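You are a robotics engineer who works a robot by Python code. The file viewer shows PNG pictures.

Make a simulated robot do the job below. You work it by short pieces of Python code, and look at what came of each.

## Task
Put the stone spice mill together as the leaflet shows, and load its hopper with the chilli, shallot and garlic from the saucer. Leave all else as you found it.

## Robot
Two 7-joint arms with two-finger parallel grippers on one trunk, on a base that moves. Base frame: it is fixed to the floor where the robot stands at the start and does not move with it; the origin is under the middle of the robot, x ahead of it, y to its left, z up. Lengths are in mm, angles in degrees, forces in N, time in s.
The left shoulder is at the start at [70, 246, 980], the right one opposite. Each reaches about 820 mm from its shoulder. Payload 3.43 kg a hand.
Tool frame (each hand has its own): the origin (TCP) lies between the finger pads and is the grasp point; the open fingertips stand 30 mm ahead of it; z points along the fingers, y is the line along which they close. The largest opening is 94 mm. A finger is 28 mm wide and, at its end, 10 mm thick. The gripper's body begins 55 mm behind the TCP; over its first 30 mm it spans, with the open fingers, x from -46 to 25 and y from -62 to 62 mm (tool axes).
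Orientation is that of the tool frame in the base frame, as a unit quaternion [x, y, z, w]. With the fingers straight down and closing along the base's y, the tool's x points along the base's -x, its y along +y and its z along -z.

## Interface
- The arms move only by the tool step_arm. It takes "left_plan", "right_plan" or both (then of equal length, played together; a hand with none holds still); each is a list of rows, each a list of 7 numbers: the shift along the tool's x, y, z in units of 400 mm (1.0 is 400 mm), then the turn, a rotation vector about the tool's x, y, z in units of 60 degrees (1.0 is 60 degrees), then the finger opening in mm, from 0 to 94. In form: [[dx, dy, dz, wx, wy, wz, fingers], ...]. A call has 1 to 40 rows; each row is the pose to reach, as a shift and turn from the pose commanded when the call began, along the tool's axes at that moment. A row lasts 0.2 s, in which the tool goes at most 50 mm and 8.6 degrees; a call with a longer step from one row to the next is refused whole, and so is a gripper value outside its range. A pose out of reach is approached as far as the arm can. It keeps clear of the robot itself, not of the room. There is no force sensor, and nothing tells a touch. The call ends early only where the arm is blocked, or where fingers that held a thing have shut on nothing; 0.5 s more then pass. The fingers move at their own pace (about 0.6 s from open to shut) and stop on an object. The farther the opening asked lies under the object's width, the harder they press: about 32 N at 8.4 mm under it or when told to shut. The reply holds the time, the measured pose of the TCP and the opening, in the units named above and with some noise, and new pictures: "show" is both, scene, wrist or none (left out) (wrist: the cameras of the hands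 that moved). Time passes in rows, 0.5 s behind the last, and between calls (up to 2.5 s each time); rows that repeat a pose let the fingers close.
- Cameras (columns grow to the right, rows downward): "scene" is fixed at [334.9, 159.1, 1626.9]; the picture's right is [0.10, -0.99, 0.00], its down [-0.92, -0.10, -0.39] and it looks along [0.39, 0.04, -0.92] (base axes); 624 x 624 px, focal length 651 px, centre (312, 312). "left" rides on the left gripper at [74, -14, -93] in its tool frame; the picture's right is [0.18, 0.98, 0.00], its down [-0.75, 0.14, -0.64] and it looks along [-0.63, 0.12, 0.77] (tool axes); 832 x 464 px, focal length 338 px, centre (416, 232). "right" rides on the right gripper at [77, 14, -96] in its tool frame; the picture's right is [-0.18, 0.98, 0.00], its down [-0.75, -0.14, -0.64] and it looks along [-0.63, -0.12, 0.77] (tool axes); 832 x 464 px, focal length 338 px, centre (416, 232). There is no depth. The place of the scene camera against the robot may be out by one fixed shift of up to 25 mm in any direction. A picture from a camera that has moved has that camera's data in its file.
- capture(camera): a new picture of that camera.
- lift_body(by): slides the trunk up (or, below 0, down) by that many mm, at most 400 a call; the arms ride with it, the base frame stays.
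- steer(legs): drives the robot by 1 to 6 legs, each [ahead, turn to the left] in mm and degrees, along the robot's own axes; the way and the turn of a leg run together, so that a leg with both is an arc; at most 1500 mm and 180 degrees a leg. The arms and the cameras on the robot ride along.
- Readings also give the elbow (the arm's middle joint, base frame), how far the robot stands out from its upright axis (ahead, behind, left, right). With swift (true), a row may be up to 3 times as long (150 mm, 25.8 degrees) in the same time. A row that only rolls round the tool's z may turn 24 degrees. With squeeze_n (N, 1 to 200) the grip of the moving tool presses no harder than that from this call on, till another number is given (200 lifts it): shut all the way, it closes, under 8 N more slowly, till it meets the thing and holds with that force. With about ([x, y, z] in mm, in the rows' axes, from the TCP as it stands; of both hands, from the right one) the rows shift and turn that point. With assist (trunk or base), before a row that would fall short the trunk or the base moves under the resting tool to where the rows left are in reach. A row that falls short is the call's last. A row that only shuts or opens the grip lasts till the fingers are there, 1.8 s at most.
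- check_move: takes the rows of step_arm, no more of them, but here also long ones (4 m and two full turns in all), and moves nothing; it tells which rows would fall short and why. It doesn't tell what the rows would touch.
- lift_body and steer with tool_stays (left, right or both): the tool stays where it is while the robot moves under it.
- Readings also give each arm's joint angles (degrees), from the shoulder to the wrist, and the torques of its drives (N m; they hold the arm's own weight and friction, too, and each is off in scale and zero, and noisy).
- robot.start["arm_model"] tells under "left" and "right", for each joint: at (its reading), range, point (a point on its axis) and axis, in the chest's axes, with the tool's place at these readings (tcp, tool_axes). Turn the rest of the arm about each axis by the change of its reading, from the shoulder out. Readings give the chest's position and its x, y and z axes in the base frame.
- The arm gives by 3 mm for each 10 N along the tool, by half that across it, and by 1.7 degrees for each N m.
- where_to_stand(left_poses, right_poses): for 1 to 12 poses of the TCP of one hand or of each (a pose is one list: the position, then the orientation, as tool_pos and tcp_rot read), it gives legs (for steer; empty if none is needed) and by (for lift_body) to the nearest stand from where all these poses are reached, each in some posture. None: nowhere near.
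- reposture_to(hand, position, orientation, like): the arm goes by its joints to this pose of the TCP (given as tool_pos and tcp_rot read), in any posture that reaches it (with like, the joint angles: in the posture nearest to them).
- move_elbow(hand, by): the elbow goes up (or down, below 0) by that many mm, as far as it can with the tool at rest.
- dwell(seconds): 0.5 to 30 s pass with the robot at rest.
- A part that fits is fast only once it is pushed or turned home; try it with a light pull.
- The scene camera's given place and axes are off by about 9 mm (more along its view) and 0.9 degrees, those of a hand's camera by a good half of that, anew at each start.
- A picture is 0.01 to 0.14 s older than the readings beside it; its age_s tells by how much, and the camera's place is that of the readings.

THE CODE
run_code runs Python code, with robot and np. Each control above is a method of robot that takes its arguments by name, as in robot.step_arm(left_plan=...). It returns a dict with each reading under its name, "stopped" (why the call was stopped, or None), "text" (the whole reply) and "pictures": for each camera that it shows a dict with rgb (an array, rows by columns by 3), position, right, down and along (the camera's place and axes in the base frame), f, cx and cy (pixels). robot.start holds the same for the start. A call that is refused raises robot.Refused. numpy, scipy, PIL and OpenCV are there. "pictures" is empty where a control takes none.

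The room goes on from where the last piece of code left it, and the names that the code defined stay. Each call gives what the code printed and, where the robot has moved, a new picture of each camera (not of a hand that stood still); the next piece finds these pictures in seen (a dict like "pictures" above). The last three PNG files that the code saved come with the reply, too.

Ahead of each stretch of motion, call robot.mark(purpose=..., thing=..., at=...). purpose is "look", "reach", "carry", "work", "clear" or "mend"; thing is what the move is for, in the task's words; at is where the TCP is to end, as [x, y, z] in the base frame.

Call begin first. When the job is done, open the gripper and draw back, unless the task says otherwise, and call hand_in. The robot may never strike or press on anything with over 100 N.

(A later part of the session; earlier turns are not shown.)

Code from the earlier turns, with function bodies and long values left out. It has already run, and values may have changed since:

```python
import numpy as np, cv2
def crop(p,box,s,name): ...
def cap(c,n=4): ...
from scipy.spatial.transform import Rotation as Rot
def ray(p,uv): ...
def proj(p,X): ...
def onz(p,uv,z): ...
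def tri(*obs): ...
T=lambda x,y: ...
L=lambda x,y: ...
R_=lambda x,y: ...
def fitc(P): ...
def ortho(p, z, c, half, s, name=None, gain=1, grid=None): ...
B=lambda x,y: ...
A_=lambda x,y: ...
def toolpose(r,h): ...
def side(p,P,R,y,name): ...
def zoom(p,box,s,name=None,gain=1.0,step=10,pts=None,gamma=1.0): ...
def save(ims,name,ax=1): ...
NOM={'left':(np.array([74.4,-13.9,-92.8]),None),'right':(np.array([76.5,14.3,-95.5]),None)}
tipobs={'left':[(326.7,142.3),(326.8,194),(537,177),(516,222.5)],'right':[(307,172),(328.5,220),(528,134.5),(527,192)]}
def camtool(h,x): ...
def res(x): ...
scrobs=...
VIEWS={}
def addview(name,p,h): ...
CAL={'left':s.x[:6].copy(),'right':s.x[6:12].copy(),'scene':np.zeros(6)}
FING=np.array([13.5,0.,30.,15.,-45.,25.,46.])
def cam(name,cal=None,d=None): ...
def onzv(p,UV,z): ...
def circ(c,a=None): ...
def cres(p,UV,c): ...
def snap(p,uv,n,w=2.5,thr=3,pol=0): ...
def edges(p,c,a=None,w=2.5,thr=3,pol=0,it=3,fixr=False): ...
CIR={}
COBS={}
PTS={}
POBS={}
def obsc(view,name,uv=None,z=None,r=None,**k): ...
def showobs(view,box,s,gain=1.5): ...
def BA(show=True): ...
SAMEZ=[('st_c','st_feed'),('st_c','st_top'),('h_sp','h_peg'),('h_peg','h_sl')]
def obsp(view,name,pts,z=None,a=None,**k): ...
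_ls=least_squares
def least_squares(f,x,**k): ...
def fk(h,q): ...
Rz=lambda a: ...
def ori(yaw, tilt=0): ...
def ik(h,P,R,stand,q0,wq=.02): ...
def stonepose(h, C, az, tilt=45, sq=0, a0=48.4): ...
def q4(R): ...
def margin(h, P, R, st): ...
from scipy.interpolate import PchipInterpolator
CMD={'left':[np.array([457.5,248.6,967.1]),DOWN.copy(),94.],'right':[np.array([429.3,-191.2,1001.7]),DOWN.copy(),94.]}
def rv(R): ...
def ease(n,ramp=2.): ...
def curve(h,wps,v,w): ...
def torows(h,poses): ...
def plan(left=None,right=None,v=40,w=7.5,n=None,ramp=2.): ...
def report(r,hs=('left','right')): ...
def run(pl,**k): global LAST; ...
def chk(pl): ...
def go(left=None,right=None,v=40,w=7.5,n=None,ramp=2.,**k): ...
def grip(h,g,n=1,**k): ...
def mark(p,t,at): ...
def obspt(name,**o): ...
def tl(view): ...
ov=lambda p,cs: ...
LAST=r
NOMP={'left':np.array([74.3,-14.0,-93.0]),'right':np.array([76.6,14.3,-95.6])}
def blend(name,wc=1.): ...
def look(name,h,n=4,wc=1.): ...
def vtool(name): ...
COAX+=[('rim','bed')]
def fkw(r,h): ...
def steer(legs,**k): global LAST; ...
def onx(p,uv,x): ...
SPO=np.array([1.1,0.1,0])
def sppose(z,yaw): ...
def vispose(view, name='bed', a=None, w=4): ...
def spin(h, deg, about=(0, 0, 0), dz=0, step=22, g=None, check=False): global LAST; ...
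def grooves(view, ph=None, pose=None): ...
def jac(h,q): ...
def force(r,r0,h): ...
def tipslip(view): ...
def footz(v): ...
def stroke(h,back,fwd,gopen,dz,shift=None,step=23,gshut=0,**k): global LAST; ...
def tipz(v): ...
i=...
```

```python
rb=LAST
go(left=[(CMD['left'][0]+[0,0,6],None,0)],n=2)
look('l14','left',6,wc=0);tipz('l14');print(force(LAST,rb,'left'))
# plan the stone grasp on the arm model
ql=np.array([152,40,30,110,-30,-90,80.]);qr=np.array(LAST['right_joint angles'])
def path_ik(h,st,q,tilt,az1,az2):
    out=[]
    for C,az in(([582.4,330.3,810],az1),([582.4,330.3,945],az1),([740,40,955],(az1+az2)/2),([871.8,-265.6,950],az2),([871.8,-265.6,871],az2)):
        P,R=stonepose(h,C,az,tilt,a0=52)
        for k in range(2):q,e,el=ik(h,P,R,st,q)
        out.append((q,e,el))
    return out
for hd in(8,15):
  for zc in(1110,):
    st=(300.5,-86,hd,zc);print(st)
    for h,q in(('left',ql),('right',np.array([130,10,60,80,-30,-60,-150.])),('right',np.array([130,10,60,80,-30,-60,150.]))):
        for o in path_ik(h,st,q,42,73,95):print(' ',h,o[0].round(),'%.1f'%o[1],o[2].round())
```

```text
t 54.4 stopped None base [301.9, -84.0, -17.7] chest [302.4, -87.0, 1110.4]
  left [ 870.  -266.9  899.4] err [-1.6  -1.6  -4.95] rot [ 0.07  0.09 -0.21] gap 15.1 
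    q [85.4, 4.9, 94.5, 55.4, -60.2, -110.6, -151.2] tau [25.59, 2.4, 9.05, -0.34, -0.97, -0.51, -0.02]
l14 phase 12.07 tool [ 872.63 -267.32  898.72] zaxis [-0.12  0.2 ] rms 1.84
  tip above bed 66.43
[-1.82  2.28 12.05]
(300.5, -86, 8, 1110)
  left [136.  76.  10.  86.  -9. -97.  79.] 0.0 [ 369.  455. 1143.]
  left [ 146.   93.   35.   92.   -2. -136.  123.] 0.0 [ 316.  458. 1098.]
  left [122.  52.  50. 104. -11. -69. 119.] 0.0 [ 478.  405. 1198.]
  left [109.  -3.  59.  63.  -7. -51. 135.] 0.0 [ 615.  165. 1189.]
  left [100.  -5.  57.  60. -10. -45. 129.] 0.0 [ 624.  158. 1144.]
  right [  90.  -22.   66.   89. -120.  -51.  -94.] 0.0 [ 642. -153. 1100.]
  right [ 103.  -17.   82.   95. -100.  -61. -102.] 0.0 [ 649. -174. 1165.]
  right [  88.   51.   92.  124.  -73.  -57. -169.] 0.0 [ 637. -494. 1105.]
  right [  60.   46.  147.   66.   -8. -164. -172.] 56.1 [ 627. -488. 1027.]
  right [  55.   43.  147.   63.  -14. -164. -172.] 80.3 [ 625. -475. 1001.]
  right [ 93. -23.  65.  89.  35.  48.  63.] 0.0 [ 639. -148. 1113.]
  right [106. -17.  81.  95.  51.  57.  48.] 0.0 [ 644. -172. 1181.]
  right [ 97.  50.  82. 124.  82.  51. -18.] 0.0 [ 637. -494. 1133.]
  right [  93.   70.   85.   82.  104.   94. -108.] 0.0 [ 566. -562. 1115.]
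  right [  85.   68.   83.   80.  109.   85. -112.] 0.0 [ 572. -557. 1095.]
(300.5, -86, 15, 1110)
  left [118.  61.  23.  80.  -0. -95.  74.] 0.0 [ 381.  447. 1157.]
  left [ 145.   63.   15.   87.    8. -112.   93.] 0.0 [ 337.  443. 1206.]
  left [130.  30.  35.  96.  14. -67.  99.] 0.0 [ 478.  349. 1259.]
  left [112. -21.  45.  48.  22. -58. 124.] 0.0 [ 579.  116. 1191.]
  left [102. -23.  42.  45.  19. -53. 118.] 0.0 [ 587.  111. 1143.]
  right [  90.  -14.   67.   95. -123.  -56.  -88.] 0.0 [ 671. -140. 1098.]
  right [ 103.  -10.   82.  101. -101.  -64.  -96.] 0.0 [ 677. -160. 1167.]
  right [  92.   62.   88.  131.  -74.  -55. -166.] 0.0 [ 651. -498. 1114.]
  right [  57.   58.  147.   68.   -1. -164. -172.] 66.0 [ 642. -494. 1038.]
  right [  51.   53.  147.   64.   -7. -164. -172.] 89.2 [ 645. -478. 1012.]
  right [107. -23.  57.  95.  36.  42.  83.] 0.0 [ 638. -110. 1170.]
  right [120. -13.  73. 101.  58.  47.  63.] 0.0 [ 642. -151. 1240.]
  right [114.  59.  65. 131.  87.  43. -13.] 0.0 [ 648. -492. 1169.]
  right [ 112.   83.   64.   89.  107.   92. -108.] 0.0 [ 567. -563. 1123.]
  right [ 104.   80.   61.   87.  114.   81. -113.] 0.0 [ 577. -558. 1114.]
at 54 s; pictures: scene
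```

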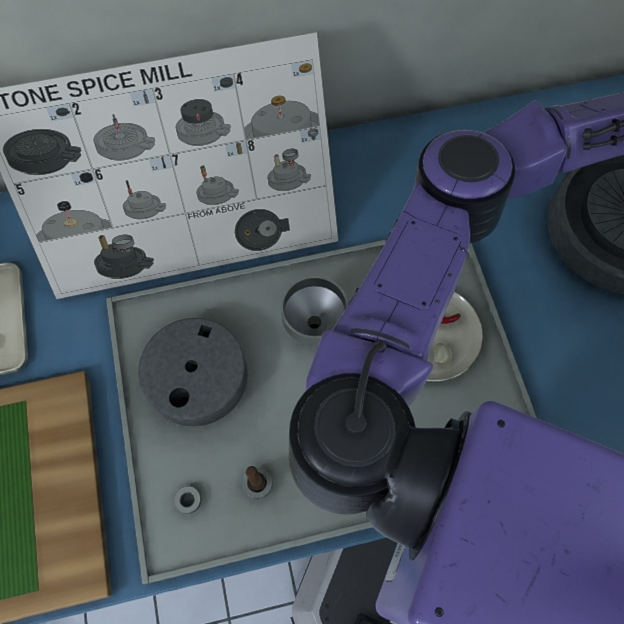

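```python
def yawof(R):return np.degrees(np.arctan2(-R[1,0],-R[0,0]))
def goy(h,wps,v=42,w=20,pre=(),post=(),ramp=2.,check=False,**k):
    # fingers-down path; wps: (P, total change of yaw, opening)
    global LAST
    P0,R0,g0=CMD[h];rows=[];row=lambda y:[*map(float,R0.T@(y[:3]-P0)/400),0,0,float(-y[3]/60),float(np.clip(y[4],0,94))]
    Y=[np.r_[P0,0,g0]]
    for P,a,g in pre:Y=[np.r_[P,a,g]];rows.append(row(Y[0]))
    T=[0]
    for P,a,g in wps:
        y=np.r_[P,a,g];T.append(T[-1]+max(np.linalg.norm((y-Y[-1])[:3])/v,abs(a-Y[-1][3])/w,.05));Y.append(y)
    f=PchipInterpolator(np.array(T)/T[-1],np.array(Y));ss=np.linspace(0,1,500);Z=f(ss)
    c=np.r_[0,np.cumsum(np.maximum(np.linalg.norm(np.diff(Z[:,:3],axis=0),axis=1)/v,np.abs(np.diff(Z[:,3]))/w)+1e-5)]
    n=int(np.ceil(c[-1]+ramp));rows+=[row(f(np.interp(s*c[-1],c,ss))) for s in ease(n,ramp)]
    for P,a,g in post:Y=[np.r_[P,a,g]];rows.append(row(Y[0]))
    q=robot.check_move(**{h+'_plan':rows});print(len(rows),'rows:',q['text'])
    if check:return q
    if 'every row' not in q['text']:raise RuntimeError('not in reach')
    r=robot.step_arm(**{h+'_plan':rows},**k);LAST=r
    CMD[h]=[Y[-1][:3].copy(),R0@Rz(-Y[-1][3]),Y[-1][4]];report(r,[h]);print('  elbow',r[h+'_elbow'])
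    if r['stopped']:print(r['text']);raise RuntimeError('stopped')
    return r
P=CMD['left'][0].copy()
mark('clear','spindle of the mill',[871.6,-265.3,965])
goy('left',[([P[0],P[1],968],60,50)],pre=[(P+[0,0,-5],0,0),(P+[0,0,-5],0,30)],v=30)
look('l15','left',6);tipz('l15') if False else grooves('l15')
print(vtool('l15')[0])
mark('reach','runner stone',stonepose('left',[582.4,330.3,808.5],71,45,a0=52)[0])
goy('left',[([850,-120,990],90,70),([805,170,995],236,94)])
save([zoom(cam('l15'),(330,40,540,240),6,gain=2.2,step=20)],'a.png')
```

```text
8 rows: every row is in reach
Traceback (most recent call last):
  File "code30", line 25, in <module>
    goy('left',[([P[0],P[1],968],60,50)],pre=[(P+[0,0,-5],0,0),(P+[0,0,-5],0,30)],v=30)
    ~~~^^^^^^^^^^^^^^^^^^^^^^^^^^^^^^^^^^^^^^^^^^^^^^^^^^^^^^^^^^^^^^^^^^^^^^^^^^^^^^^^
  File "code30", line 19, in goy
    r=robot.step_arm(**{h+'_plan':rows},**k);LAST=r
Refused: row 4 steps farther than a row can; nothing moved
at 54 s; pictures: scene
```

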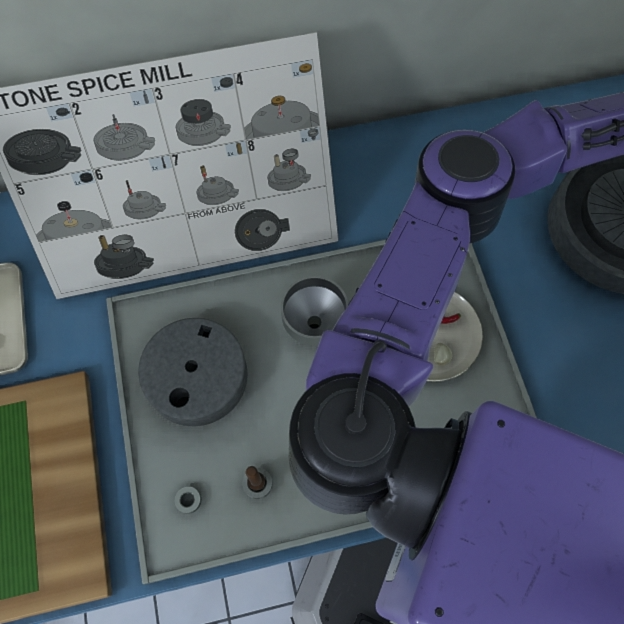

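```python
P=CMD['left'][0].copy()
mark('clear','spindle of the mill',[871.6,-265.3,968])
goy('left',[([P[0],P[1],968],20,50)],pre=[(P+[0,0,-5],0,0),(P+[0,0,-5],0,30)],v=30,w=8)
look('l15','left',6);grooves('l15');print(vtool('l15')[0])
mark('reach','runner stone',stonepose('left',[582.4,330.3,808.5],71,45,a0=52)[0])
goy('left',[([850,-120,990],95,70),([805,170,995],276,94)],swift=True)
save([zoom(cam('l15'),(330,40,540,240),6,gain=2.2,step=20)],'a.png')
```

```text
7 rows: every row is in reach
t 56.7 stopped None base [301.9, -84.0, -17.7] chest [301.0, -86.9, 1112.1]
  left [ 871.6 -267.2  967.8] err [ 0.  -1.9 -0.2] rot [ 0.    0.   -0.03] gap 51.2 
    q [93.1, 4.4, 93.7, 54.1, -50.9, -116.5, -128.3] tau [19.36, -0.43, 6.56, 0.29, -0.01, 0.09, 0.0]
  elbow [716.2, 33.0, 1127.7]
l15 phase 12.16 tool [ 874.07 -267.29  967.69] zaxis [ 0.01 -0.06] rms 2.66
[ 871.21 -266.36  968.13]
16 rows: every row is in reach
t 60.4 stopped None base [302.0, -84.0, -17.7] chest [301.8, -85.8, 1109.5]
  left [806.3 170.6 997.3] err [1.3 0.6 2.3] rot [-0.11 -0.04 -0.14] gap 93.4 
    q [155.4, 88.9, 37.4, 118.5, -38.9, -125.4, 132.5] tau [9.24, -8.97, 7.86, -0.48, 0.06, -0.05, 0.07]
  elbow [563.0, 394.7, 1121.0]
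at 60 s; pictures: scene, left, a.png
```

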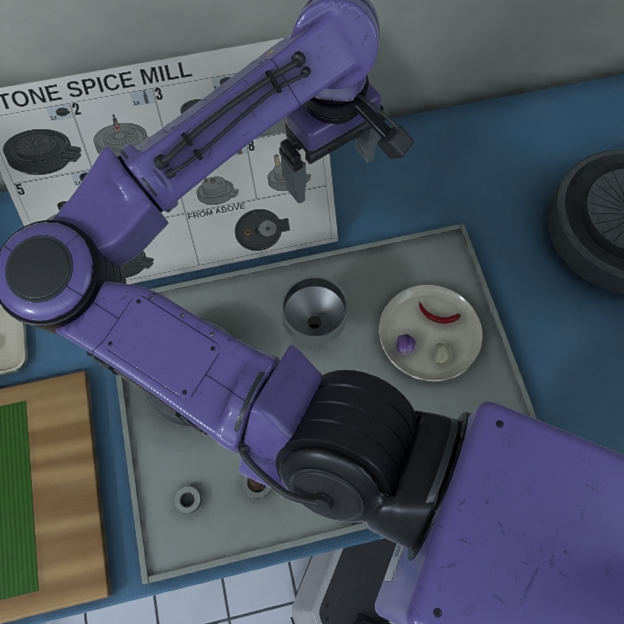

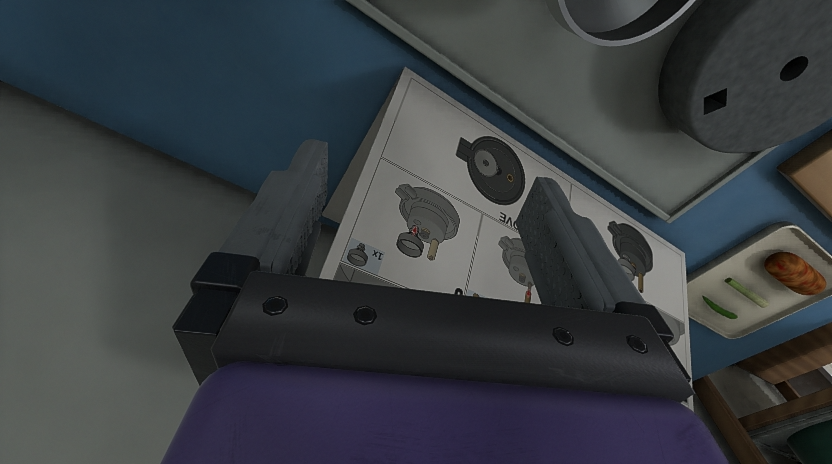

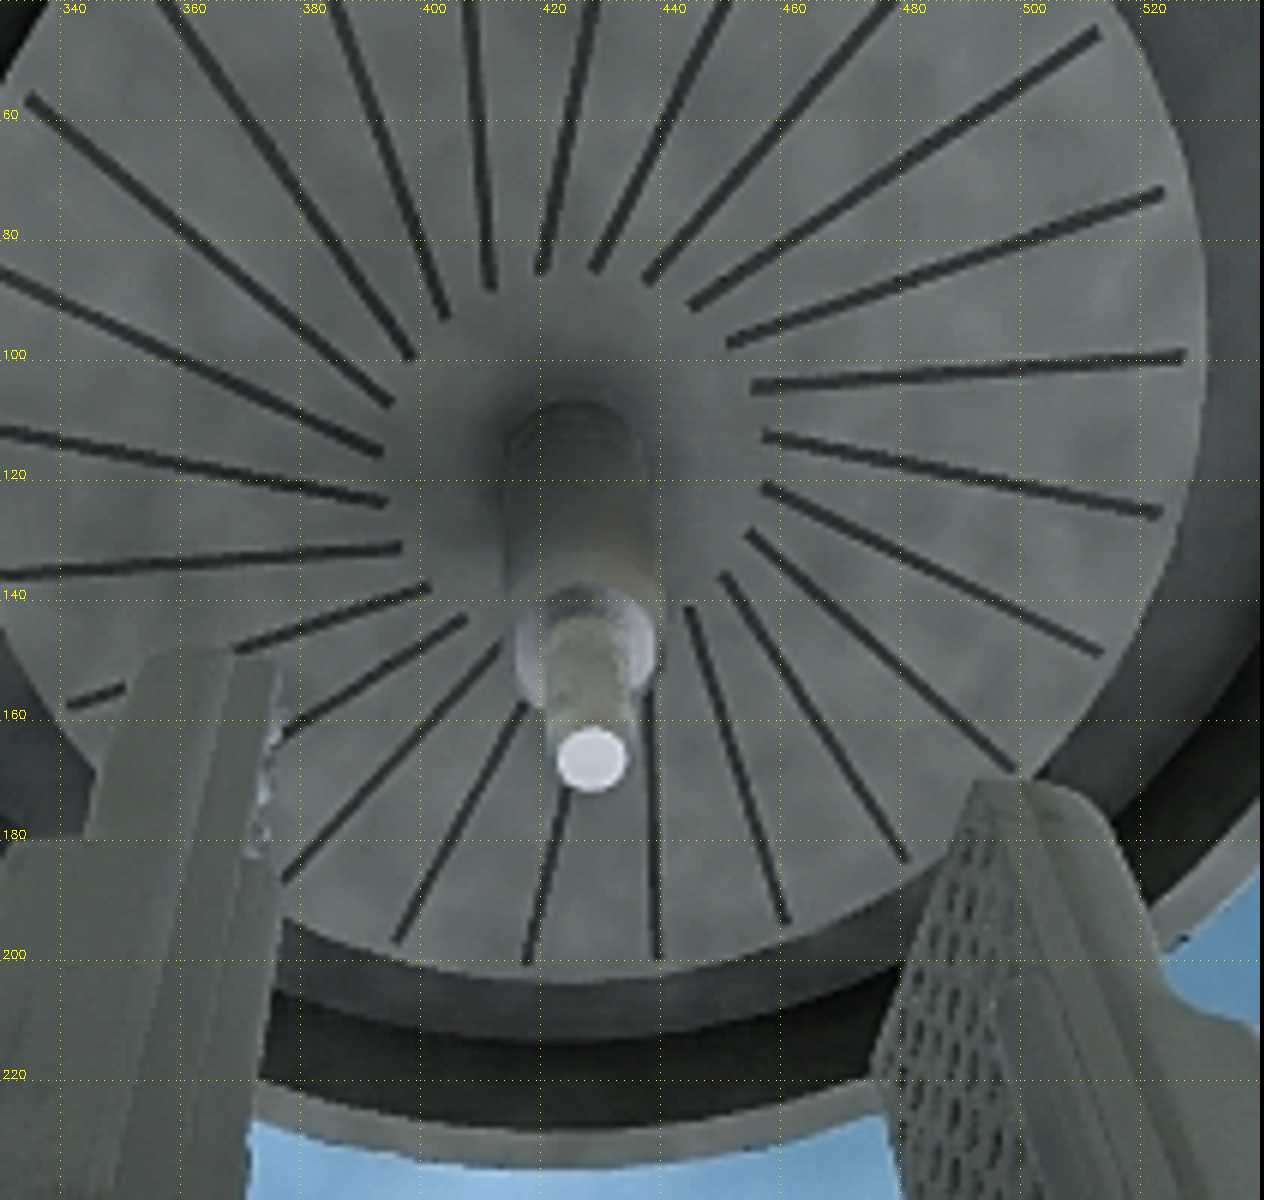

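```python
look('r5','right',8);look('s3','scene',8);look('l16','left',6)
for v in('r2','r3','r4','r5'):
    c=cam('r2');c['rgb']=VIEWS[v]['rgb'];print(v,edges(c,CIR['bed'],a=np.arange(60,190,4),pol=-1,thr=.3,w=3,fixr=True)[1])
for v in('s0','s2','s3'):print(v,edges(cam(v),CIR['bed'],a=np.arange(10,150,4),pol=-1,thr=.3,w=3,fixr=True)[1])
obsc('l16','st_c',(793,69));obsc('l16','hop_top',a=np.arange(-10,80,4),pol=1,w=4,fixr=True);print(CIR['st_c'],CIR['hop_top'])
g=lambda v:cv2.cvtColor(VIEWS[v]['rgb'],cv2.COLOR_RGB2GRAY).astype(np.float32)
for box in((330,130,420,220),(410,220,510,285)):
    x0,y0,x1,y1=box
    print([np.round(cv2.phaseCorrelate(g('r2')[y0:y1,x0:x1].copy(),g(v)[y0:y1,x0:x1].copy())[0],2) for v in('r3','r4','r5')])
```

```text
r2 [ 871.61 -265.73  846.07   70.12]
r3 [ 870.95 -264.89  846.07   70.12]
r4 [ 872.25 -265.34  846.07   70.12]
r5 [ 870.83 -264.88  846.07   70.12]
s0 [ 872.22 -265.43  846.07   70.12]
s2 [ 872.27 -265.46  846.07   70.12]
s3 [ 872.21 -265.39  846.07   70.12]
l16 st_c 45 [581.38 329.74 829.8    8.57] rms 0.13
l16 hop_top 22 [665.55 175.75 870.78  40.84] rms 0.14
[582.43 330.27 829.8    8.51] [666.28 175.83 870.78  40.84]
[array([-0.57, -0.38]), array([0.34, 0.19]), array([-0.54, -0.29])]
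[array([-0.27, -0.06]), array([ 0.12, -0.03]), array([-0.16, -0.02])]
at 60 s; pictures: none, as the robot has not moved
```

```python
FING=np.r_[FING[:7],1.5]
def BA(show=True,only=None):
    cn=[n for n in CIR if any(k[1]==n for k in COBS)];pn=list(PTS);vn=[v for v in VIEWS if VIEWS[v]['h']!='scene' and (any(k[0]==v for k in COBS) or any(k[0]==v for k in POBS))]
    x0=np.concatenate([CAL['left'],CAL['right'],CAL['scene'],FING]+[CIR[n] for n in cn]+[PTS[n] for n in pn]+[VIEWS[v]['d'] for v in vn])
    def un(x):
        cal={'left':x[:6],'right':x[6:12],'scene':x[12:18]};F=x[18:26];i=26
        C={n:x[i+4*k:i+4*k+4] for k,n in enumerate(cn)};i+=4*len(cn)
        P={n:x[i+3*k:i+3*k+3] for k,n in enumerate(pn)};i+=3*len(pn)
        D={n:x[i+6*k:i+6*k+6] for k,n in enumerate(vn)}
        return cal,F,C,P,D
    used=set(k[0] for k in COBS)|set(k[0] for k in POBS)
    def res(x):
        cal,F,C,P,D=un(x);o=[]
        cams={v:cam(v,cal,D.get(v)) for v in used}
        for h in('left','right'):
            c=camtool(h,cal[h]);g=47+F[1];w=F[0]
            o+=[((proj(c,np.array([[w,-g,F[2]],[-w,-g,F[2]],[w,g,F[2]],[-w,g,F[2]]])+[F[7],0,0])-tipobs[h])/.5).ravel(),cal[h][:3]/6,cal[h][3:]/.5]
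            o+=[((proj(c,np.array([[F[3],y,F[4]] for y in(-F[6],-F[5],F[5],F[6])]))-scrobs[h])/.4).ravel()]
        o+=[cal['scene'][:3]/15,cal['scene'][3:]/.8,[F[1]/.7,(F[2]-30)/1.5,F[7]/2]]
        for v in vn:o+=[D[v][:3]/.4,D[v][3:]/.08]
        for (v,n),E in COBS.items():o+=[cres(cams[v],E,C[n])/.3*min(1,np.sqrt(10/len(E)))]
        for (v,n),uv in POBS.items():o+=[(proj(cams[v],P[n])-uv)/.6]
        for n in cn:o+=[[(C[n][2]-CIR[n][2])/50]]
        for a,b in COAX:
            if a in C and b in C:o+=[(C[a][:2]-C[b][:2])/.3]
        for a,b in SAMEZ:
            if a in C and b in C:o+=[[(C[a][2]-C[b][2])/.2]]
        return np.concatenate(o)
    q=_ls(res,x0,loss='soft_l1',f_scale=2.5,max_nfev=8);cal,F,C,P,D=un(q.x)
    CAL.update({k:v.copy() for k,v in cal.items()});FING[:]=F;CIR.update({k:v.copy() for k,v in C.items()});PTS.update(P)
    for v in vn:VIEWS[v]['d']=D[v].copy()
    sd=un(np.sqrt(np.diag(np.linalg.pinv(q.jac.T@q.jac))))
    if show:
        print('cost',q.cost,'F',F,'+-',sd[1])
        for h in cal:print(h,cal[h],'+-',sd[0][h])
        for n in cn:
            if only is None or n in only:print(n,C[n],'+-',sd[2][n],{v:round(float(np.sqrt(np.mean(cres(cam(v),E,C[n])**2))),2) for (v,m),E in COBS.items() if m==n})
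        for n in pn:
            if only is None or n in only:print(n,P[n],{v:(proj(cam(v),P[n])-uv).round(1).tolist() for (v,m),uv in POBS.items() if m==n})
        for v in vn:
            if only is None or v in only:print(v,D[v])
for v in('l9','l11','l13_1','l15'):
    c=cam(v);yaw=np.degrees(np.arctan2(c['along'][1],c['along'][0]));P,R=grooves(v)
    uv=proj(tl(v),R.T@(CIR['bed'][:3]-P));obsc(v,'bed',uv,a=yaw+np.r_[np.arange(50,140,4),np.arange(-150,-55,4)],pol=-1,thr=.3,w=2)
del COBS['l16','hop_top']
BA()
```

```text
l9 phase 12.12 tool [ 871.16 -266.08  904.21] zaxis [ 0.12 -0.49] rms 1.94
l9 bed 47 [ 870.52 -268.65  846.07   70.7 ] rms 0.21
l11 phase 12.17 tool [ 871.96 -264.84  903.09] zaxis [-0.13  0.26] rms 1.92
l11 bed 47 [ 869.14 -264.65  846.07   70.22] rms 0.17
l13_1 phase 12.10 tool [ 872.42 -266.71  898.98] zaxis [-0.08  0.29] rms 1.90
l13_1 bed 47 [ 869.21 -263.65  846.07   70.6 ] rms 0.19
l15 phase 12.16 tool [ 874.07 -267.29  967.69] zaxis [ 0.01 -0.06] rms 2.66
l15 bed 46 [ 868.84 -264.44  846.07   70.2 ] rms 0.15
cost 174.3525474586259 F [ 13.39  -0.02  30.38  23.93 -61.95  21.37  38.95   0.7 ] +- [0.15 0.39 1.44 0.59 1.61 0.22 0.39 0.71]
left [  6.79  -7.25 -11.21   0.52  -0.23   0.45] +- [0.36 0.27 1.75 0.08 0.06 0.04]
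right [ 0.81 -0.22 -3.81  0.37 -0.36 -0.13] +- [0.36 0.19 1.73 0.08 0.06 0.05]
scene [  1.53 -14.69  20.66  -0.28  -0.01   0.21] +- [2.01 1.85 1.93 0.14 0.11 0.04]
sl_in [476.46 141.84 849.22   7.6 ] +- [0.33 0.27 1.8  0.05] {'l0': 0.13, 's0': 0.22, 'r1': 0.11}
st_c [582.34 330.1  829.79   8.53] +- [0.45 0.33 1.82 0.05] {'l0': 0.13, 's1': 0.22, 'l4': 0.13, 'l16': 0.15}
st_feed [539.08 338.45 829.79  13.19] +- [0.43 0.34 1.82 0.06] {'l0': 0.15, 's1': 0.18, 'l4': 0.14}
wa_in [545.87 147.28 791.17   4.44] +- [0.35 0.28 1.8  0.03] {'r0': 0.15, 's0': 0.22, 'l1': 0.18, 'l4': 0.13, 'r1': 0.15}
nut_in [511.6    9.82 801.13   4.07] +- [0.3  0.27 1.79 0.05] {'r0': 0.11, 'l0': 0.16, 's0': 0.23, 'r1': 0.1}
saucer [675.59  13.65 797.09  72.09] +- [0.38 0.32 1.79 0.15] {'s0': 0.21, 'l0': 0.18}
hop_top [666.17 175.64 870.69  40.8 ] +- [0.46 0.29 1.8  0.13] {'s0': 0.1, 'r0': 0.13, 'r1': 0.24, 'l5': 0.12}
h_peg [447.26 227.07 797.76  18.91] +- [0.37 0.28 1.84 0.06] {'l0': 0.19, 's0': 0.21, 'l1': 0.16, 'l2': 0.21}
h_sl [476.14 142.07 797.7   20.98] +- [0.37 0.3  1.85 0.1 ] {'l0': 0.18, 's0': 0.23}
h_sp [417.29 312.07 797.67  16.02] +- [0.37 0.36 1.85 0.05] {'l0': 0.17, 'l1': 0.18, 'l4': 0.12, 'l2': 0.28, 's2': 0.15}
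st_bot [582.37 330.19 785.91  70.08] +- [0.52 0.36 1.88 0.26] {'l1': 0.15, 'l0': 0.15, 'l4': 0.15}
rim [ 870.89 -264.77  838.5   109.05] +- [0.28 0.28 1.77 0.21] {'s0': 0.63, 'l0': 0.14, 'r2': 0.2, 'l6': 0.28}
bed [ 870.82 -265.55  846.55   69.9 ] +- [0.22 0.23 1.77 0.15] {'s0': 0.28, 'l0': 0.2, 'r2': 0.13, 'l6': 0.13, 'l7': 0.22, 'l9': 0.68, 'l11': 0.2, 'l13_1': 0.23, 'l15': 0.15}
sq [633.12 320.5  828.71] {'s0': [-0.0, -0.0], 'l0': [-0.2, 0.1], 'l4': [0.3, 0.2]}
sp_tip [417.37 312.21 851.66] {'l1': [0.0, 0.0], 'l0': [-0.1, 0.1], 'l2': [-0.0, 0.1]}
sp_step [416.92 311.85 833.21] {'l1': [0.3, 0.4], 'l0': [-0.5, -0.1]}
peg_top [446.91 227.11 888.13] {'l1': [0.1, 0.6], 'l0': [-0.7, -0.2], 's1': [-0.0, 0.2]}
l0 [-0.07  0.1   0.43 -0.1   0.06 -0.06]
r0 [ 0.09 -0.08  0.12 -0.05  0.01  0.06]
l1 [ 0.02  0.33  0.14 -0.05  0.02 -0.03]
l2 [ 0.3  -0.04 -0.16 -0.06 -0.09  0.12]
l4 [ 0.1   0.18 -0.33 -0.1   0.05  0.04]
r1 [ 0.14  0.12 -0.09 -0.    0.    0.05]
r2 [0.16 0.18 0.03 0.   0.06 0.01]
l5 [-0.11 -0.    0.02 -0.01 -0.01  0.01]
l6 [ 0.11  0.04  0.22 -0.01  0.   -0.01]
l7 [-0.05  0.11  0.13 -0.01  0.04  0.01]
l9 [ 0.02  0.36 -0.67  0.21  0.02  0.06]
l11 [ 0.65 -0.18  0.18  0.06 -0.17 -0.03]
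l13_1 [ 0.39 -0.17 -0.41  0.18 -0.09 -0.04]
l15 [ 0.44 -0.13  0.11  0.18 -0.08 -0.03]
l16 [ 0.16  0.14  0.   -0.12 -0.1   0.08]
at 60 s; pictures: none, as the robot has not moved
```

```python
r=steer([[0,29]]);print(r['stands out'],r['chest axes'])
SC=np.array([582.3,330.1,808.5]);AZ1=71;TILT=45
def stand(r):
    C=np.array(r['chest axes']);return (r['chest position'][0],r['chest position'][1],np.degrees(np.arctan2(C[0,1],C[0,0])),r['chest position'][2])
st=stand(r)
PR,RR=stonepose('right',SC+[0,0,95],AZ1,TILT,sq=-25,a0=52)
q,e,el=ik('right',PR,RR,st,np.array([120,-13,65,98,50,50,65.]));print(q,e,el)
q0=np.array(r['right_joint angles'])
for s in np.linspace(0,1,9):
    p,R,pts=fk('right',q0+(q-q0)*s);o=np.array([st[0],st[1],st[3]]);print((Rz(st[2])@p+o).round(),(Rz(st[2])@pts[5]+o).round(),(Rz(st[2])@pts[3]+o).round())
QR=q
```

```text
turn [29.62 29.6  29.58 29.37 29.4 ] dz 1.2190611530461126
t 62.7 stopped None base [303.3, -87.4, 11.5] chest [301.6, -85.4, 1109.5]
  left [615.8 384.9 997.4] err [0.51 0.45 2.4 ] rot [0.   0.   0.11] gap 93.4 
    q [155.3, 88.7, 37.4, 118.4, -38.9, -125.4, 132.9] tau [8.77, -8.74, 8.39, -0.37, 0.08, 0.02, 0.01]
  right [ 759.9 -187.5 1131.7] err [-0.7  -0.36  0.  ] rot [0.   0.   0.06] gap 94.0 
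    q [169.8, 26.1, 28.2, 106.9, -0.7, -92.9, 60.8] tau [9.06, -2.28, 4.11, -6.18, 0.12, 0.08, 0.13]
[488.0, 272.0, 601.0, 435.0] [[0.9798, 0.1998, 0.0], [-0.1998, 0.9798, -0.0004], [-0.0001, 0.0004, 1.0]]
[114.56 -16.08  70.12 105.61  39.93  50.44  76.18] 0.006440647277369155 [ 643.03 -157.93 1212.89]
[ 760. -187. 1132.] [ 760. -187. 1322.] [ 514. -411. 1367.]
[ 750.  -93. 1102.] [ 758. -136. 1287.] [ 540. -378. 1367.]
[ 733.   -5. 1076.] [ 748.  -86. 1246.] [ 565. -344. 1360.]
[ 711.   73. 1052.] [ 729.  -40. 1204.] [ 589. -310. 1346.]
[ 686.  138. 1030.] [ 699.    1. 1161.] [ 609. -277. 1327.]
[ 659.  187. 1006.] [ 661.   36. 1122.] [ 626. -245. 1303.]
[629. 219. 979.] [ 614.   64. 1088.] [ 637. -214. 1275.]
[593. 232. 947.] [ 560.   86. 1064.] [ 643. -185. 1245.]
[547. 228. 916.] [ 503.  101. 1050.] [ 643. -158. 1213.]
at 63 s; pictures: scene, right, left
```

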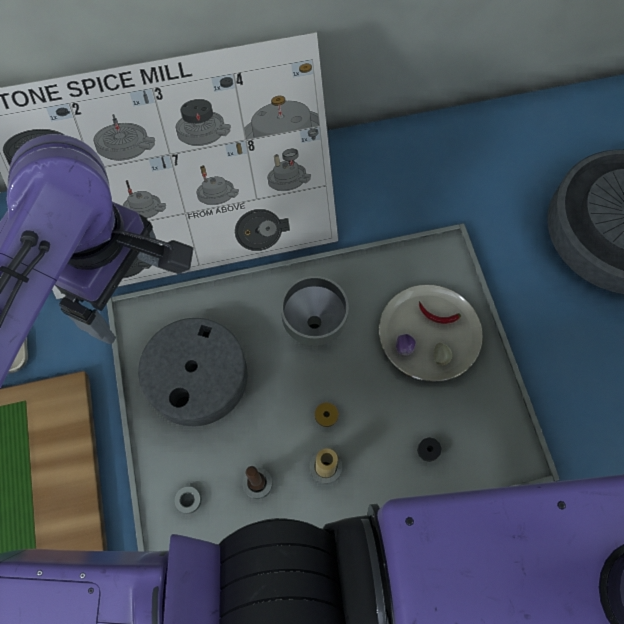

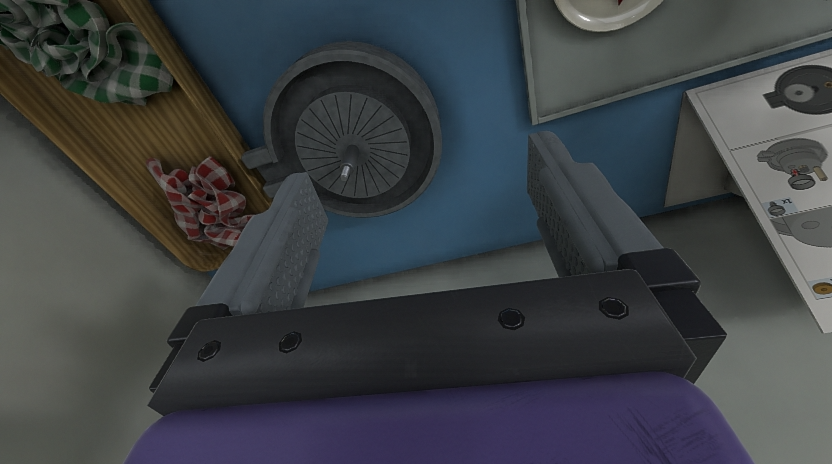

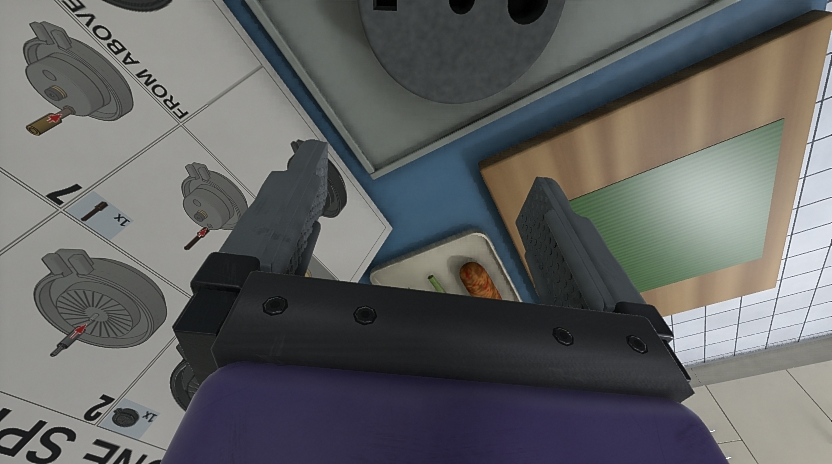

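```python
def meas(h):
    P,R=toolpose(LAST,h);p=robot.capture(camera=h)['pictures'][h];Rc=Rot.from_matrix(np.c_[p['right'],p['down'],p['along']]).as_matrix()@NOM[h][1].T
    return (P+p['position']-Rc@NOMP[h])/2,Rot.from_matrix([R,Rc]).mean().as_matrix()
look('r6','right',6);look('l17','left',6,wc=0)
print(meas('left')[0]-CMD['left'][0],fkw(LAST,'left')[0]-CMD['left'][0])
obsc('r6','bed',a=np.r_[np.arange(-10,290,5)],pol=-1,thr=.5,w=3)
mark('reach','runner stone',stonepose('right',SC,AZ1,TILT,a0=52)[0])
r=robot.reposture_to(hand='right',position=PR.tolist(),orientation=q4(RR),like=QR.tolist());LAST=r
CMD['right']=[PR.copy(),RR.copy(),94.];report(r);print(r['right_elbow'])
for h in CMD:print(h,meas(h)[0]-CMD[h][0])
save([np.rot90(zoom(cam('l17'),(0,0,260,420),3.4,gain=1.4,step=0),2)],'a.png')
```

```text
[-0.09  0.52  2.22] [-0.23  0.93  2.02]
r6 bed 60 [ 870.97 -266.54  846.55   70.  ] rms 0.12
t 66.2 stopped None base [303.3, -87.4, 11.5] chest [301.6, -85.3, 1109.7]
  left [616.  384.7 997.4] err [0.71 0.25 2.4 ] rot [0.   0.   0.11] gap 93.4 
    q [155.3, 88.8, 37.3, 118.5, -39.0, -125.3, 132.9] tau [8.46, -8.91, 7.79, -0.58, 0.06, 0.05, 0.05]
  right [547.7 226.9 916.4] err [ 0.64 -0.84  0.31] rot [ 0.09 -0.13 -0.08] gap 94.0 
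    q [114.1, -16.0, 70.2, 105.6, 39.4, 50.9, 75.9] tau [9.64, 4.65, 7.55, -2.9, -0.28, -0.27, 0.06]
[645.8, -159.0, 1208.8]
left [0.05 0.33 2.23]
right [ 0.85 -0.63 -0.36]
at 66 s; pictures: scene, right, a.png
```

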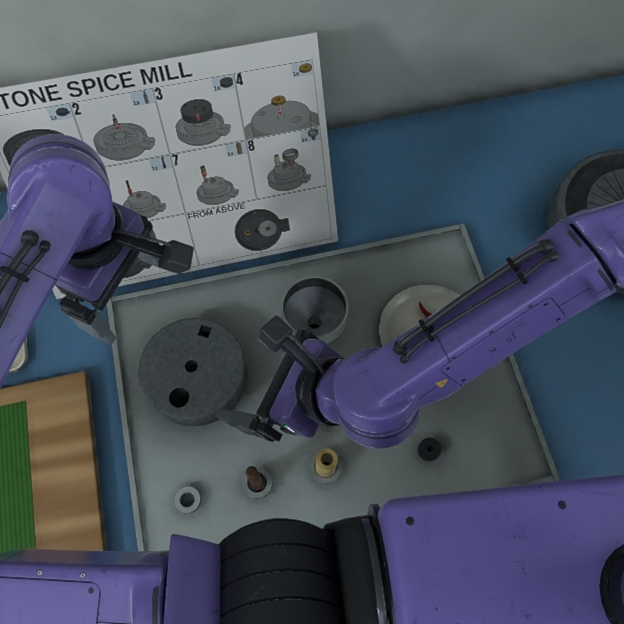

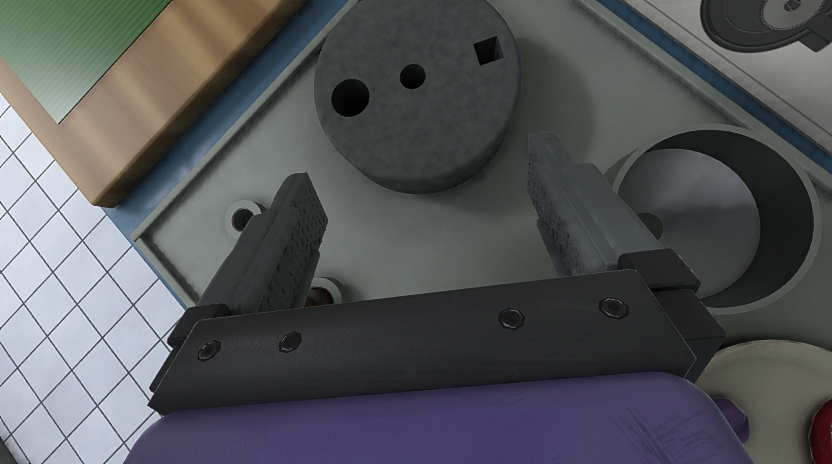

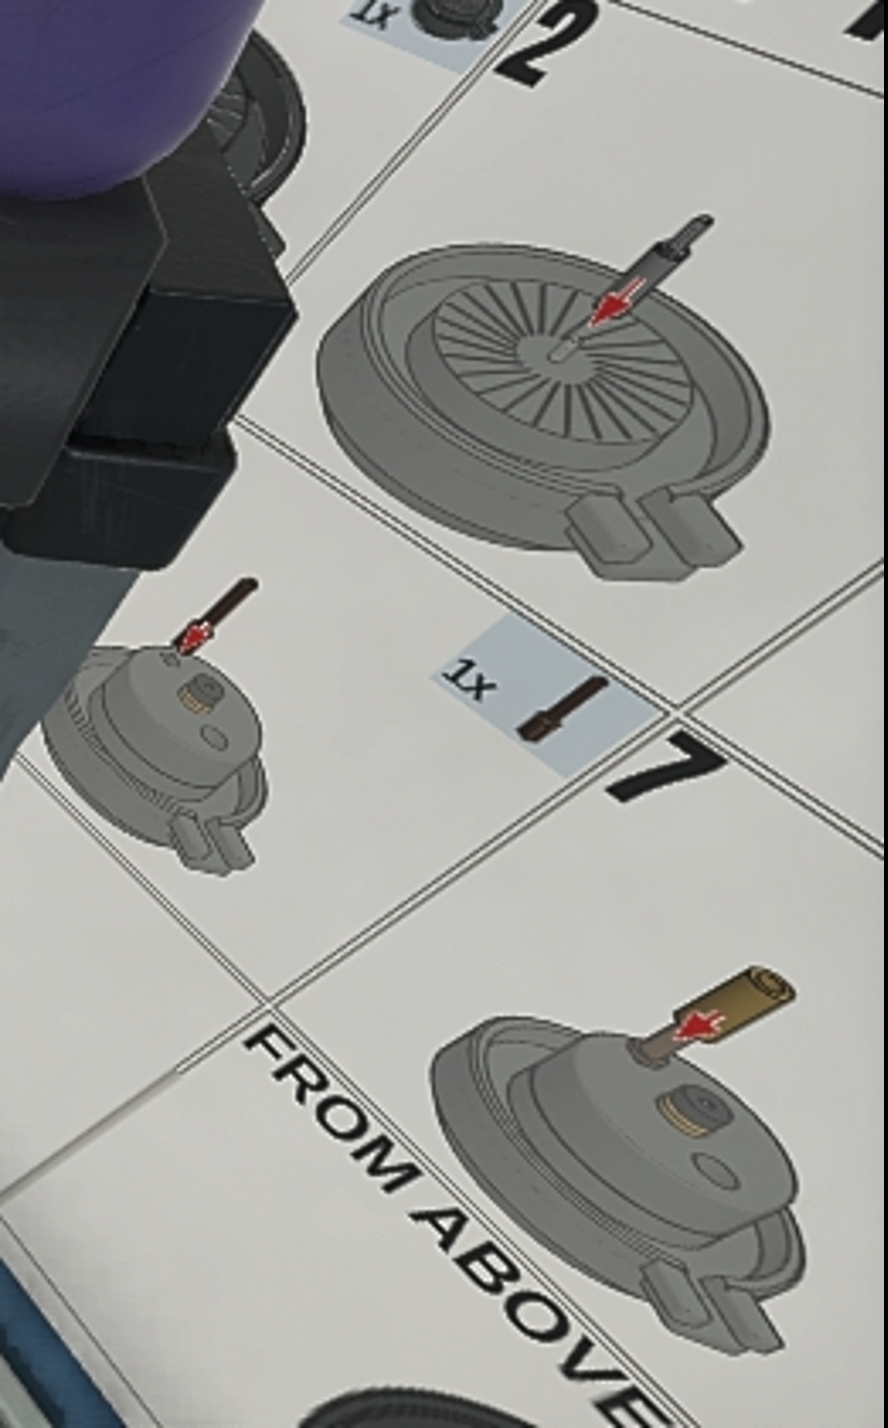

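```python
CMD['left'][0]=CMD['left'][0]+[0,.4,2.2]
look('r7','right',6)
obsc('r7','st_c',(413,76.5));obsc('r7','st_feed',(350,98));obsc('r7','hop_top',a=np.arange(-90,50,4),pol=1,w=5);obsc('r7','st_bot',a=np.arange(215,290,3),pol=1,w=4)
obspt('sq',r7=(488,50.5))
for v in('l9','l11','l13_1'):del COBS[v,'bed']
BA(only=['st_c','st_bot','bed','hop_top','r7','r6','l15','wa_in','nut_in'])
```

```text
r7 st_c 45 [582.22 331.01 829.79   8.61] rms 0.10
r7 st_feed 45 [538.86 339.46 829.79  13.28] rms 0.11
r7 hop_top 35 [665.7  176.47 870.69  40.89] rms 0.13
r7 st_bot 24 [582.31 331.54 785.91  70.42] rms 0.13
cost 131.74057533418932 F [ 13.44   0.1   30.6   24.17 -62.19  21.3   38.84   0.46] +- [0.15 0.38 1.1  0.61 0.87 0.23 0.42 0.66]
left [  6.88  -7.21 -11.26   0.44  -0.24   0.44] +- [0.41 0.27 0.95 0.08 0.06 0.04]
right [ 0.94 -0.32 -3.9   0.34 -0.31 -0.13] +- [0.4  0.2  0.93 0.07 0.06 0.04]
scene [  1.48 -14.59  20.76  -0.29  -0.     0.2 ] +- [1.96 1.76 1.23 0.14 0.11 0.04]
st_c [582.2  330.01 829.89   8.55] +- [0.39 0.35 1.   0.04] {'l0': 0.12, 's1': 0.23, 'l4': 0.13, 'l16': 0.13, 'r7': 0.12}
wa_in [545.71 147.24 791.19   4.44] +- [0.35 0.31 1.01 0.03] {'r0': 0.15, 's0': 0.22, 'l1': 0.18, 'l4': 0.13, 'r1': 0.15}
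nut_in [511.45   9.73 801.2    4.07] +- [0.34 0.3  1.03 0.05] {'r0': 0.11, 'l0': 0.15, 's0': 0.23, 'r1': 0.1}
hop_top [665.92 175.6  870.78  40.85] +- [0.41 0.3  0.99 0.11] {'s0': 0.1, 'r0': 0.13, 'r1': 0.24, 'l5': 0.12, 'r7': 0.14}
st_bot [582.19 330.11 785.9   69.98] +- [0.43 0.38 1.07 0.22] {'l1': 0.15, 'l0': 0.15, 'l4': 0.15, 'r7': 0.13}
bed [ 870.76 -265.5   846.64   69.91] +- [0.37 0.31 1.01 0.13] {'s0': 0.22, 'l0': 0.17, 'r2': 0.15, 'l6': 0.13, 'l7': 0.21, 'l15': 0.16, 'r6': 0.12}
l15 [ 0.8  -0.25 -0.07  0.13 -0.05 -0.02]
r6 [-0.05  0.18 -0.11  0.03  0.07  0.02]
r7 [ 0.01 -0.36 -0.04 -0.08  0.04  0.01]
at 66 s; pictures: none, as the robot has not moved
```

```python
SC=np.array([582.2,330.1,808.5]);A0=51.9
sp=lambda h,C,az,sq:(*stonepose(h,C,az,TILT,sq=sq,a0=A0),94.)
pl=plan(left=[sp('left',SC+[0,0,60],AZ1,-18),sp('left',SC,AZ1,-8)],right=[sp('right',SC+[0,0,40],AZ1,-14),sp('right',SC,AZ1,-8)],v=28)
q=chk(pl)
if 'every row' in q['text']:
    run(pl);RFREE=LAST;look('l18','left');look('r8','right');print(LAST['left_elbow'],LAST['right_elbow'])
def carry(wps,sq,v=30,w=4,ramp=3.,n=None):
    Y=np.array([np.r_[C,az] for C,az in wps]);T=np.r_[0,np.cumsum(np.maximum(np.linalg.norm(np.diff(Y[:,:3],axis=0),axis=1)/v,np.abs(np.diff(Y[:,3]))/w)+1e-3)]
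    f=PchipInterpolator(T/T[-1],Y);ss=np.linspace(0,1,500);Z=f(ss)
    c=np.r_[0,np.cumsum(np.maximum(np.linalg.norm(np.diff(Z[:,:3],axis=0),axis=1)/v,np.abs(np.diff(Z[:,3]))/w)+1e-6)]
    n=n or int(np.ceil(c[-1]+ramp));out={h:[] for h in CMD}
    for s in ease(n,ramp):
        y=f(np.interp(s*c[-1],c,ss));R=Rz(y[3]-Y[0,3])
        for h in CMD:out[h].append((y[:3]+R@(CMD[h][0]-Y[0,:3]),R@CMD[h][1],CMD[h][2]))
    return out
MC=np.array([870.8,-265.5,0])
for az2 in(90,100,110):
    chk(carry([(SC,AZ1),(SC+[5,-5,105],AZ1),([720,60,955],(AZ1+az2)/2),(MC+[0,0,955],az2),(MC+[0,0,870],az2)],0,v=40))
```

```text
12 rows: every row is in reach
t 69.1 stopped None base [303.3, -87.4, 11.5] chest [301.1, -85.8, 1110.0]
  left [612.  417.8 822.8] err [0.12 1.51 1.71] rot [ 0.17  0.13 -0.19] gap 93.4 
    q [112.9, 69.0, 31.8, 77.2, -2.1, -103.9, 78.0] tau [9.63, -5.11, 5.36, -1.77, 0.29, 0.05, -0.09]
  right [552.3 242.6 821.2] err [-0.22 -1.31  0.11] rot [ 0.08 -0.19  0.07] gap 94.0 
    q [89.6, -17.7, 64.9, 95.3, 21.4, 55.8, 69.0] tau [9.92, -0.47, 8.11, -0.45, -0.51, -0.26, 0.13]
[383.5, 451.0, 1131.8] [660.6, -146.3, 1095.6]
25 rows: every row is in reach
25 rows: every row is in reach
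25 rows: every row is in reach
at 69 s; pictures: scene, right, left
```

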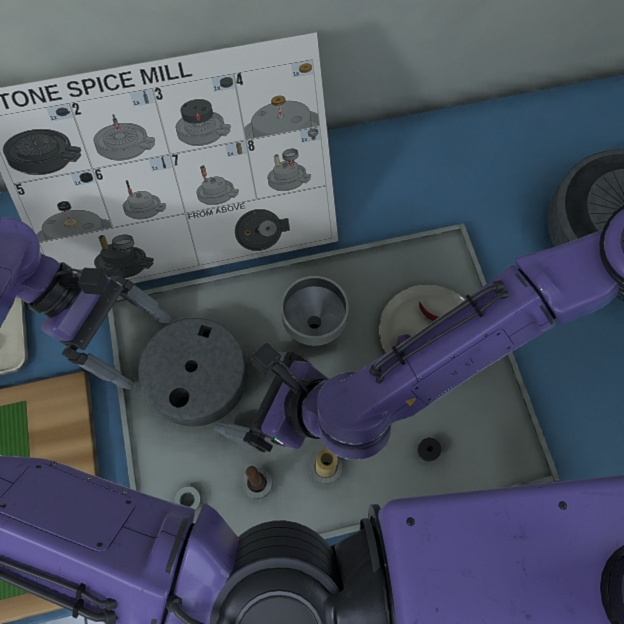

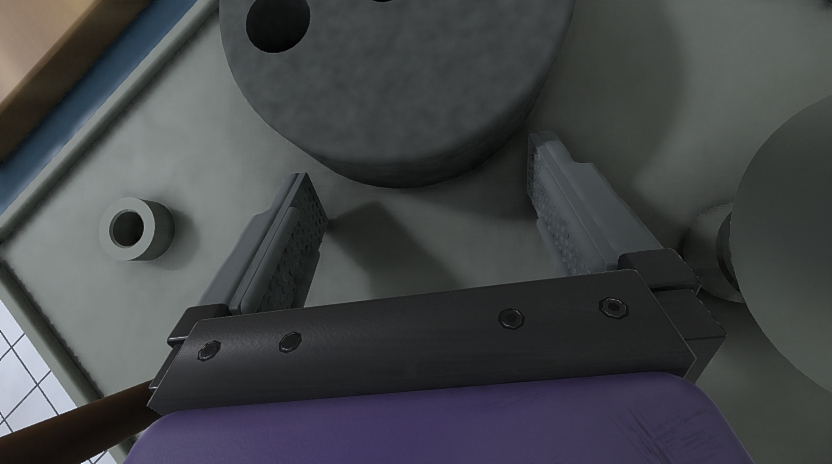

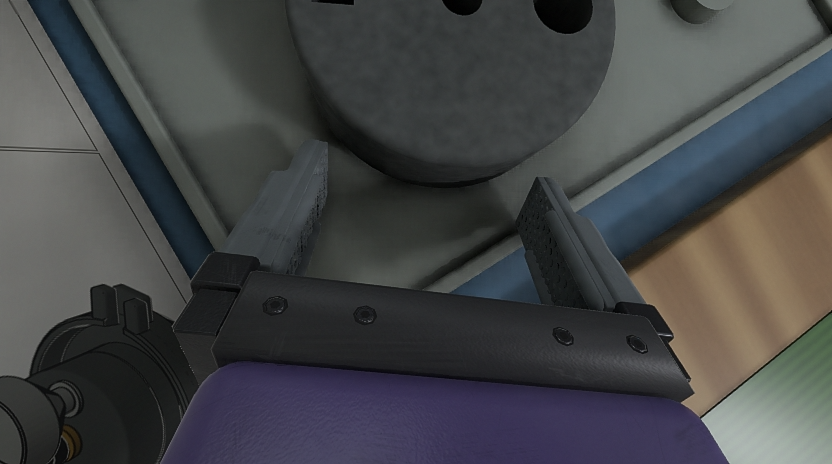

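```python
for v,a in(('l18',np.arange(0,170,5)),('r8',np.arange(140,370,5))):
    E,c=edges(cam(v),CIR['st_feed'],a=a,w=5,pol=1,fixr=True);h=VIEWS[v]['h'];P,R=vtool(v);Pv=P-(c-CIR['st_feed'])[:3]
    print(v,c,'vis-cmd',Pv-CMD[h][0],[ (round(np.linalg.norm((Pv+R@[13.8,y,30.6]-SC)[:2]),1),round((Pv+R@[13.8,y,30.6])[2],1)) for y in(-47,47)])
mark('reach','runner stone',sp('right',SC,AZ1,0)[0])
go(left=[sp('left',SC,AZ1,7)],right=[sp('right',SC,AZ1,7)],v=4)
for h in CMD:print(h,force(LAST,RFREE,h))
look('l19','left',wc=0);look('r9','right',wc=0);RS1=LAST
```

```text
l18 [538.   336.37 829.91  13.22] vis-cmd [0.78 3.24 2.18] [(np.float64(78.4), np.float64(811.3)), (np.float64(79.0), np.float64(811.4))]
r8 [539.34 339.37 829.91  13.22] vis-cmd [-0.27 -1.43 -0.31] [(np.float64(77.1), np.float64(808.9)), (np.float64(77.2), np.float64(809.0))]
t 70.5 stopped None base [303.2, -87.4, 11.5] chest [301.9, -86.4, 1110.9]
  left [608.9 406.7 823.4] err [1.91 4.59 2.31] rot [ 0.48 -0.22 -0.06] gap 93.9 
    q [114.5, 70.7, 31.3, 80.9, -5.0, -101.4, 78.7] tau [9.53, -5.47, 5.43, 3.9, 2.07, -0.25, 0.12]
  right [554.2 251.7 821. ] err [-3.21 -6.39 -0.09] rot [-0.36 -0.01  0.04] gap 94.0 
    q [86.1, -17.5, 67.1, 92.8, 21.9, 57.1, 63.4] tau [12.41, -1.45, 11.57, -4.03, -1.94, -1.2, 0.08]
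left [ -7.77 -13.11   7.39]
right [ 3.23 15.54  0.65]
at 71 s; pictures: scene, right, left
```

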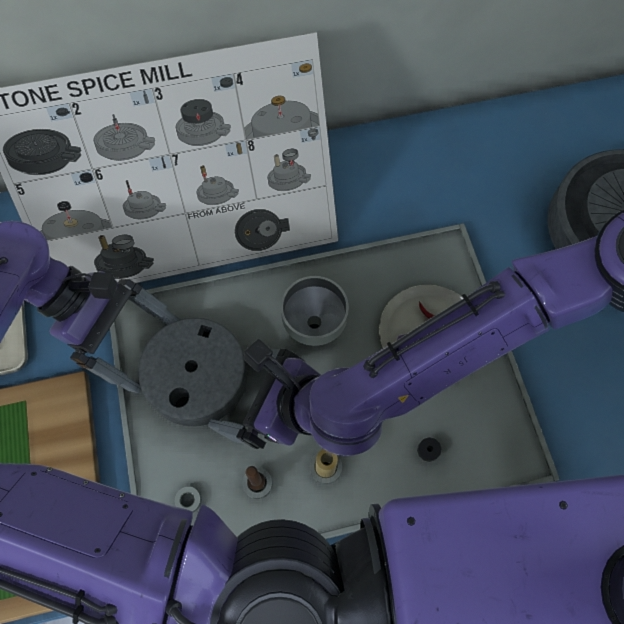

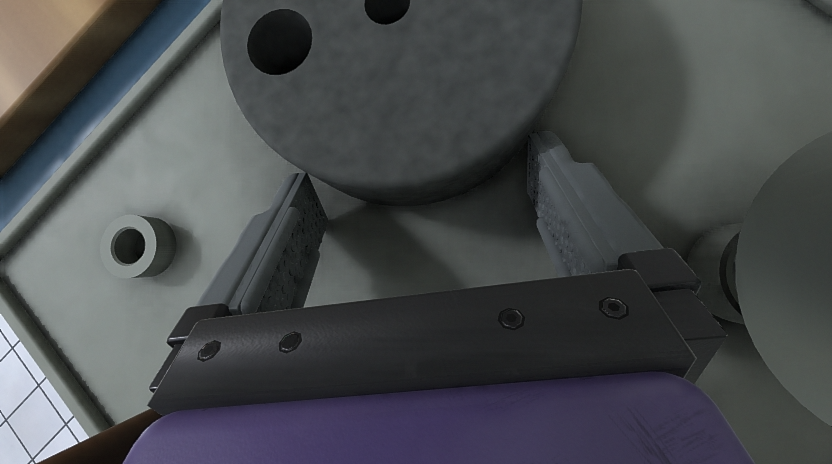

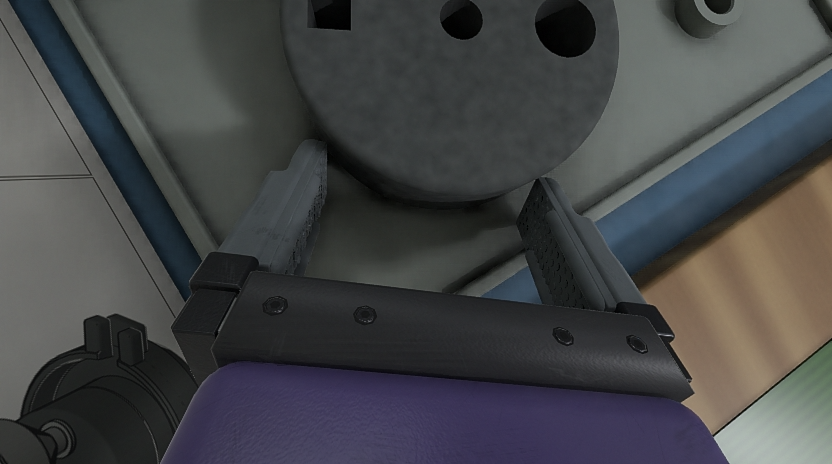

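```python
a=plan(left=[sp('left',SC,AZ1,14)],right=[sp('right',SC,AZ1,12)],n=3)
sv={h:list(CMD[h]) for h in CMD}
for h in CMD:CMD[h]=list(a[h][-1])
b=carry([(SC,AZ1),(SC+[0,0,28],AZ1)],0,v=10,ramp=2)
CMD.update(sv)
mark('carry','runner stone',sp('right',MC+[0,0,871],100,0)[0])
run({h:a[h]+b[h] for h in a})
for h in CMD:print(h,force(LAST,RFREE,h))
look('l20','left',wc=0);look('r10','right',wc=0);RS2=LAST
save([np.hstack([zoom(cam(v),(200,0,640,240),1.8,gain=1.8,step=50) for v in vs]) for vs in(('l19','l20'),('r9','r10'))],'a.png',0)
```

```text
t 72.5 stopped None base [303.2, -87.4, 11.5] chest [302.7, -83.9, 1110.4]
  left [607.8 405.7 848.4] err [ 3.09 10.21 -0.69] rot [ 1.72 -0.28 -0.12] gap 94.0 
    q [121.9, 73.8, 29.9, 84.9, -7.3, -104.4, 84.9] tau [9.19, -7.79, 7.76, 12.63, 6.69, -0.1, 0.18]
  right [554.7 253.8 842.9] err [-4.33 -9.02 -6.19] rot [-2.2   0.69 -0.06] gap 94.1 
    q [89.4, -17.4, 69.9, 94.0, 27.7, 59.0, 59.9] tau [18.07, 1.0, 20.88, -9.51, -5.94, -3.88, 0.01]
left [-12.53 -38.13  14.68]
right [ 9.9  31.24 15.99]
at 73 s; pictures: scene, right, left, a.png
```

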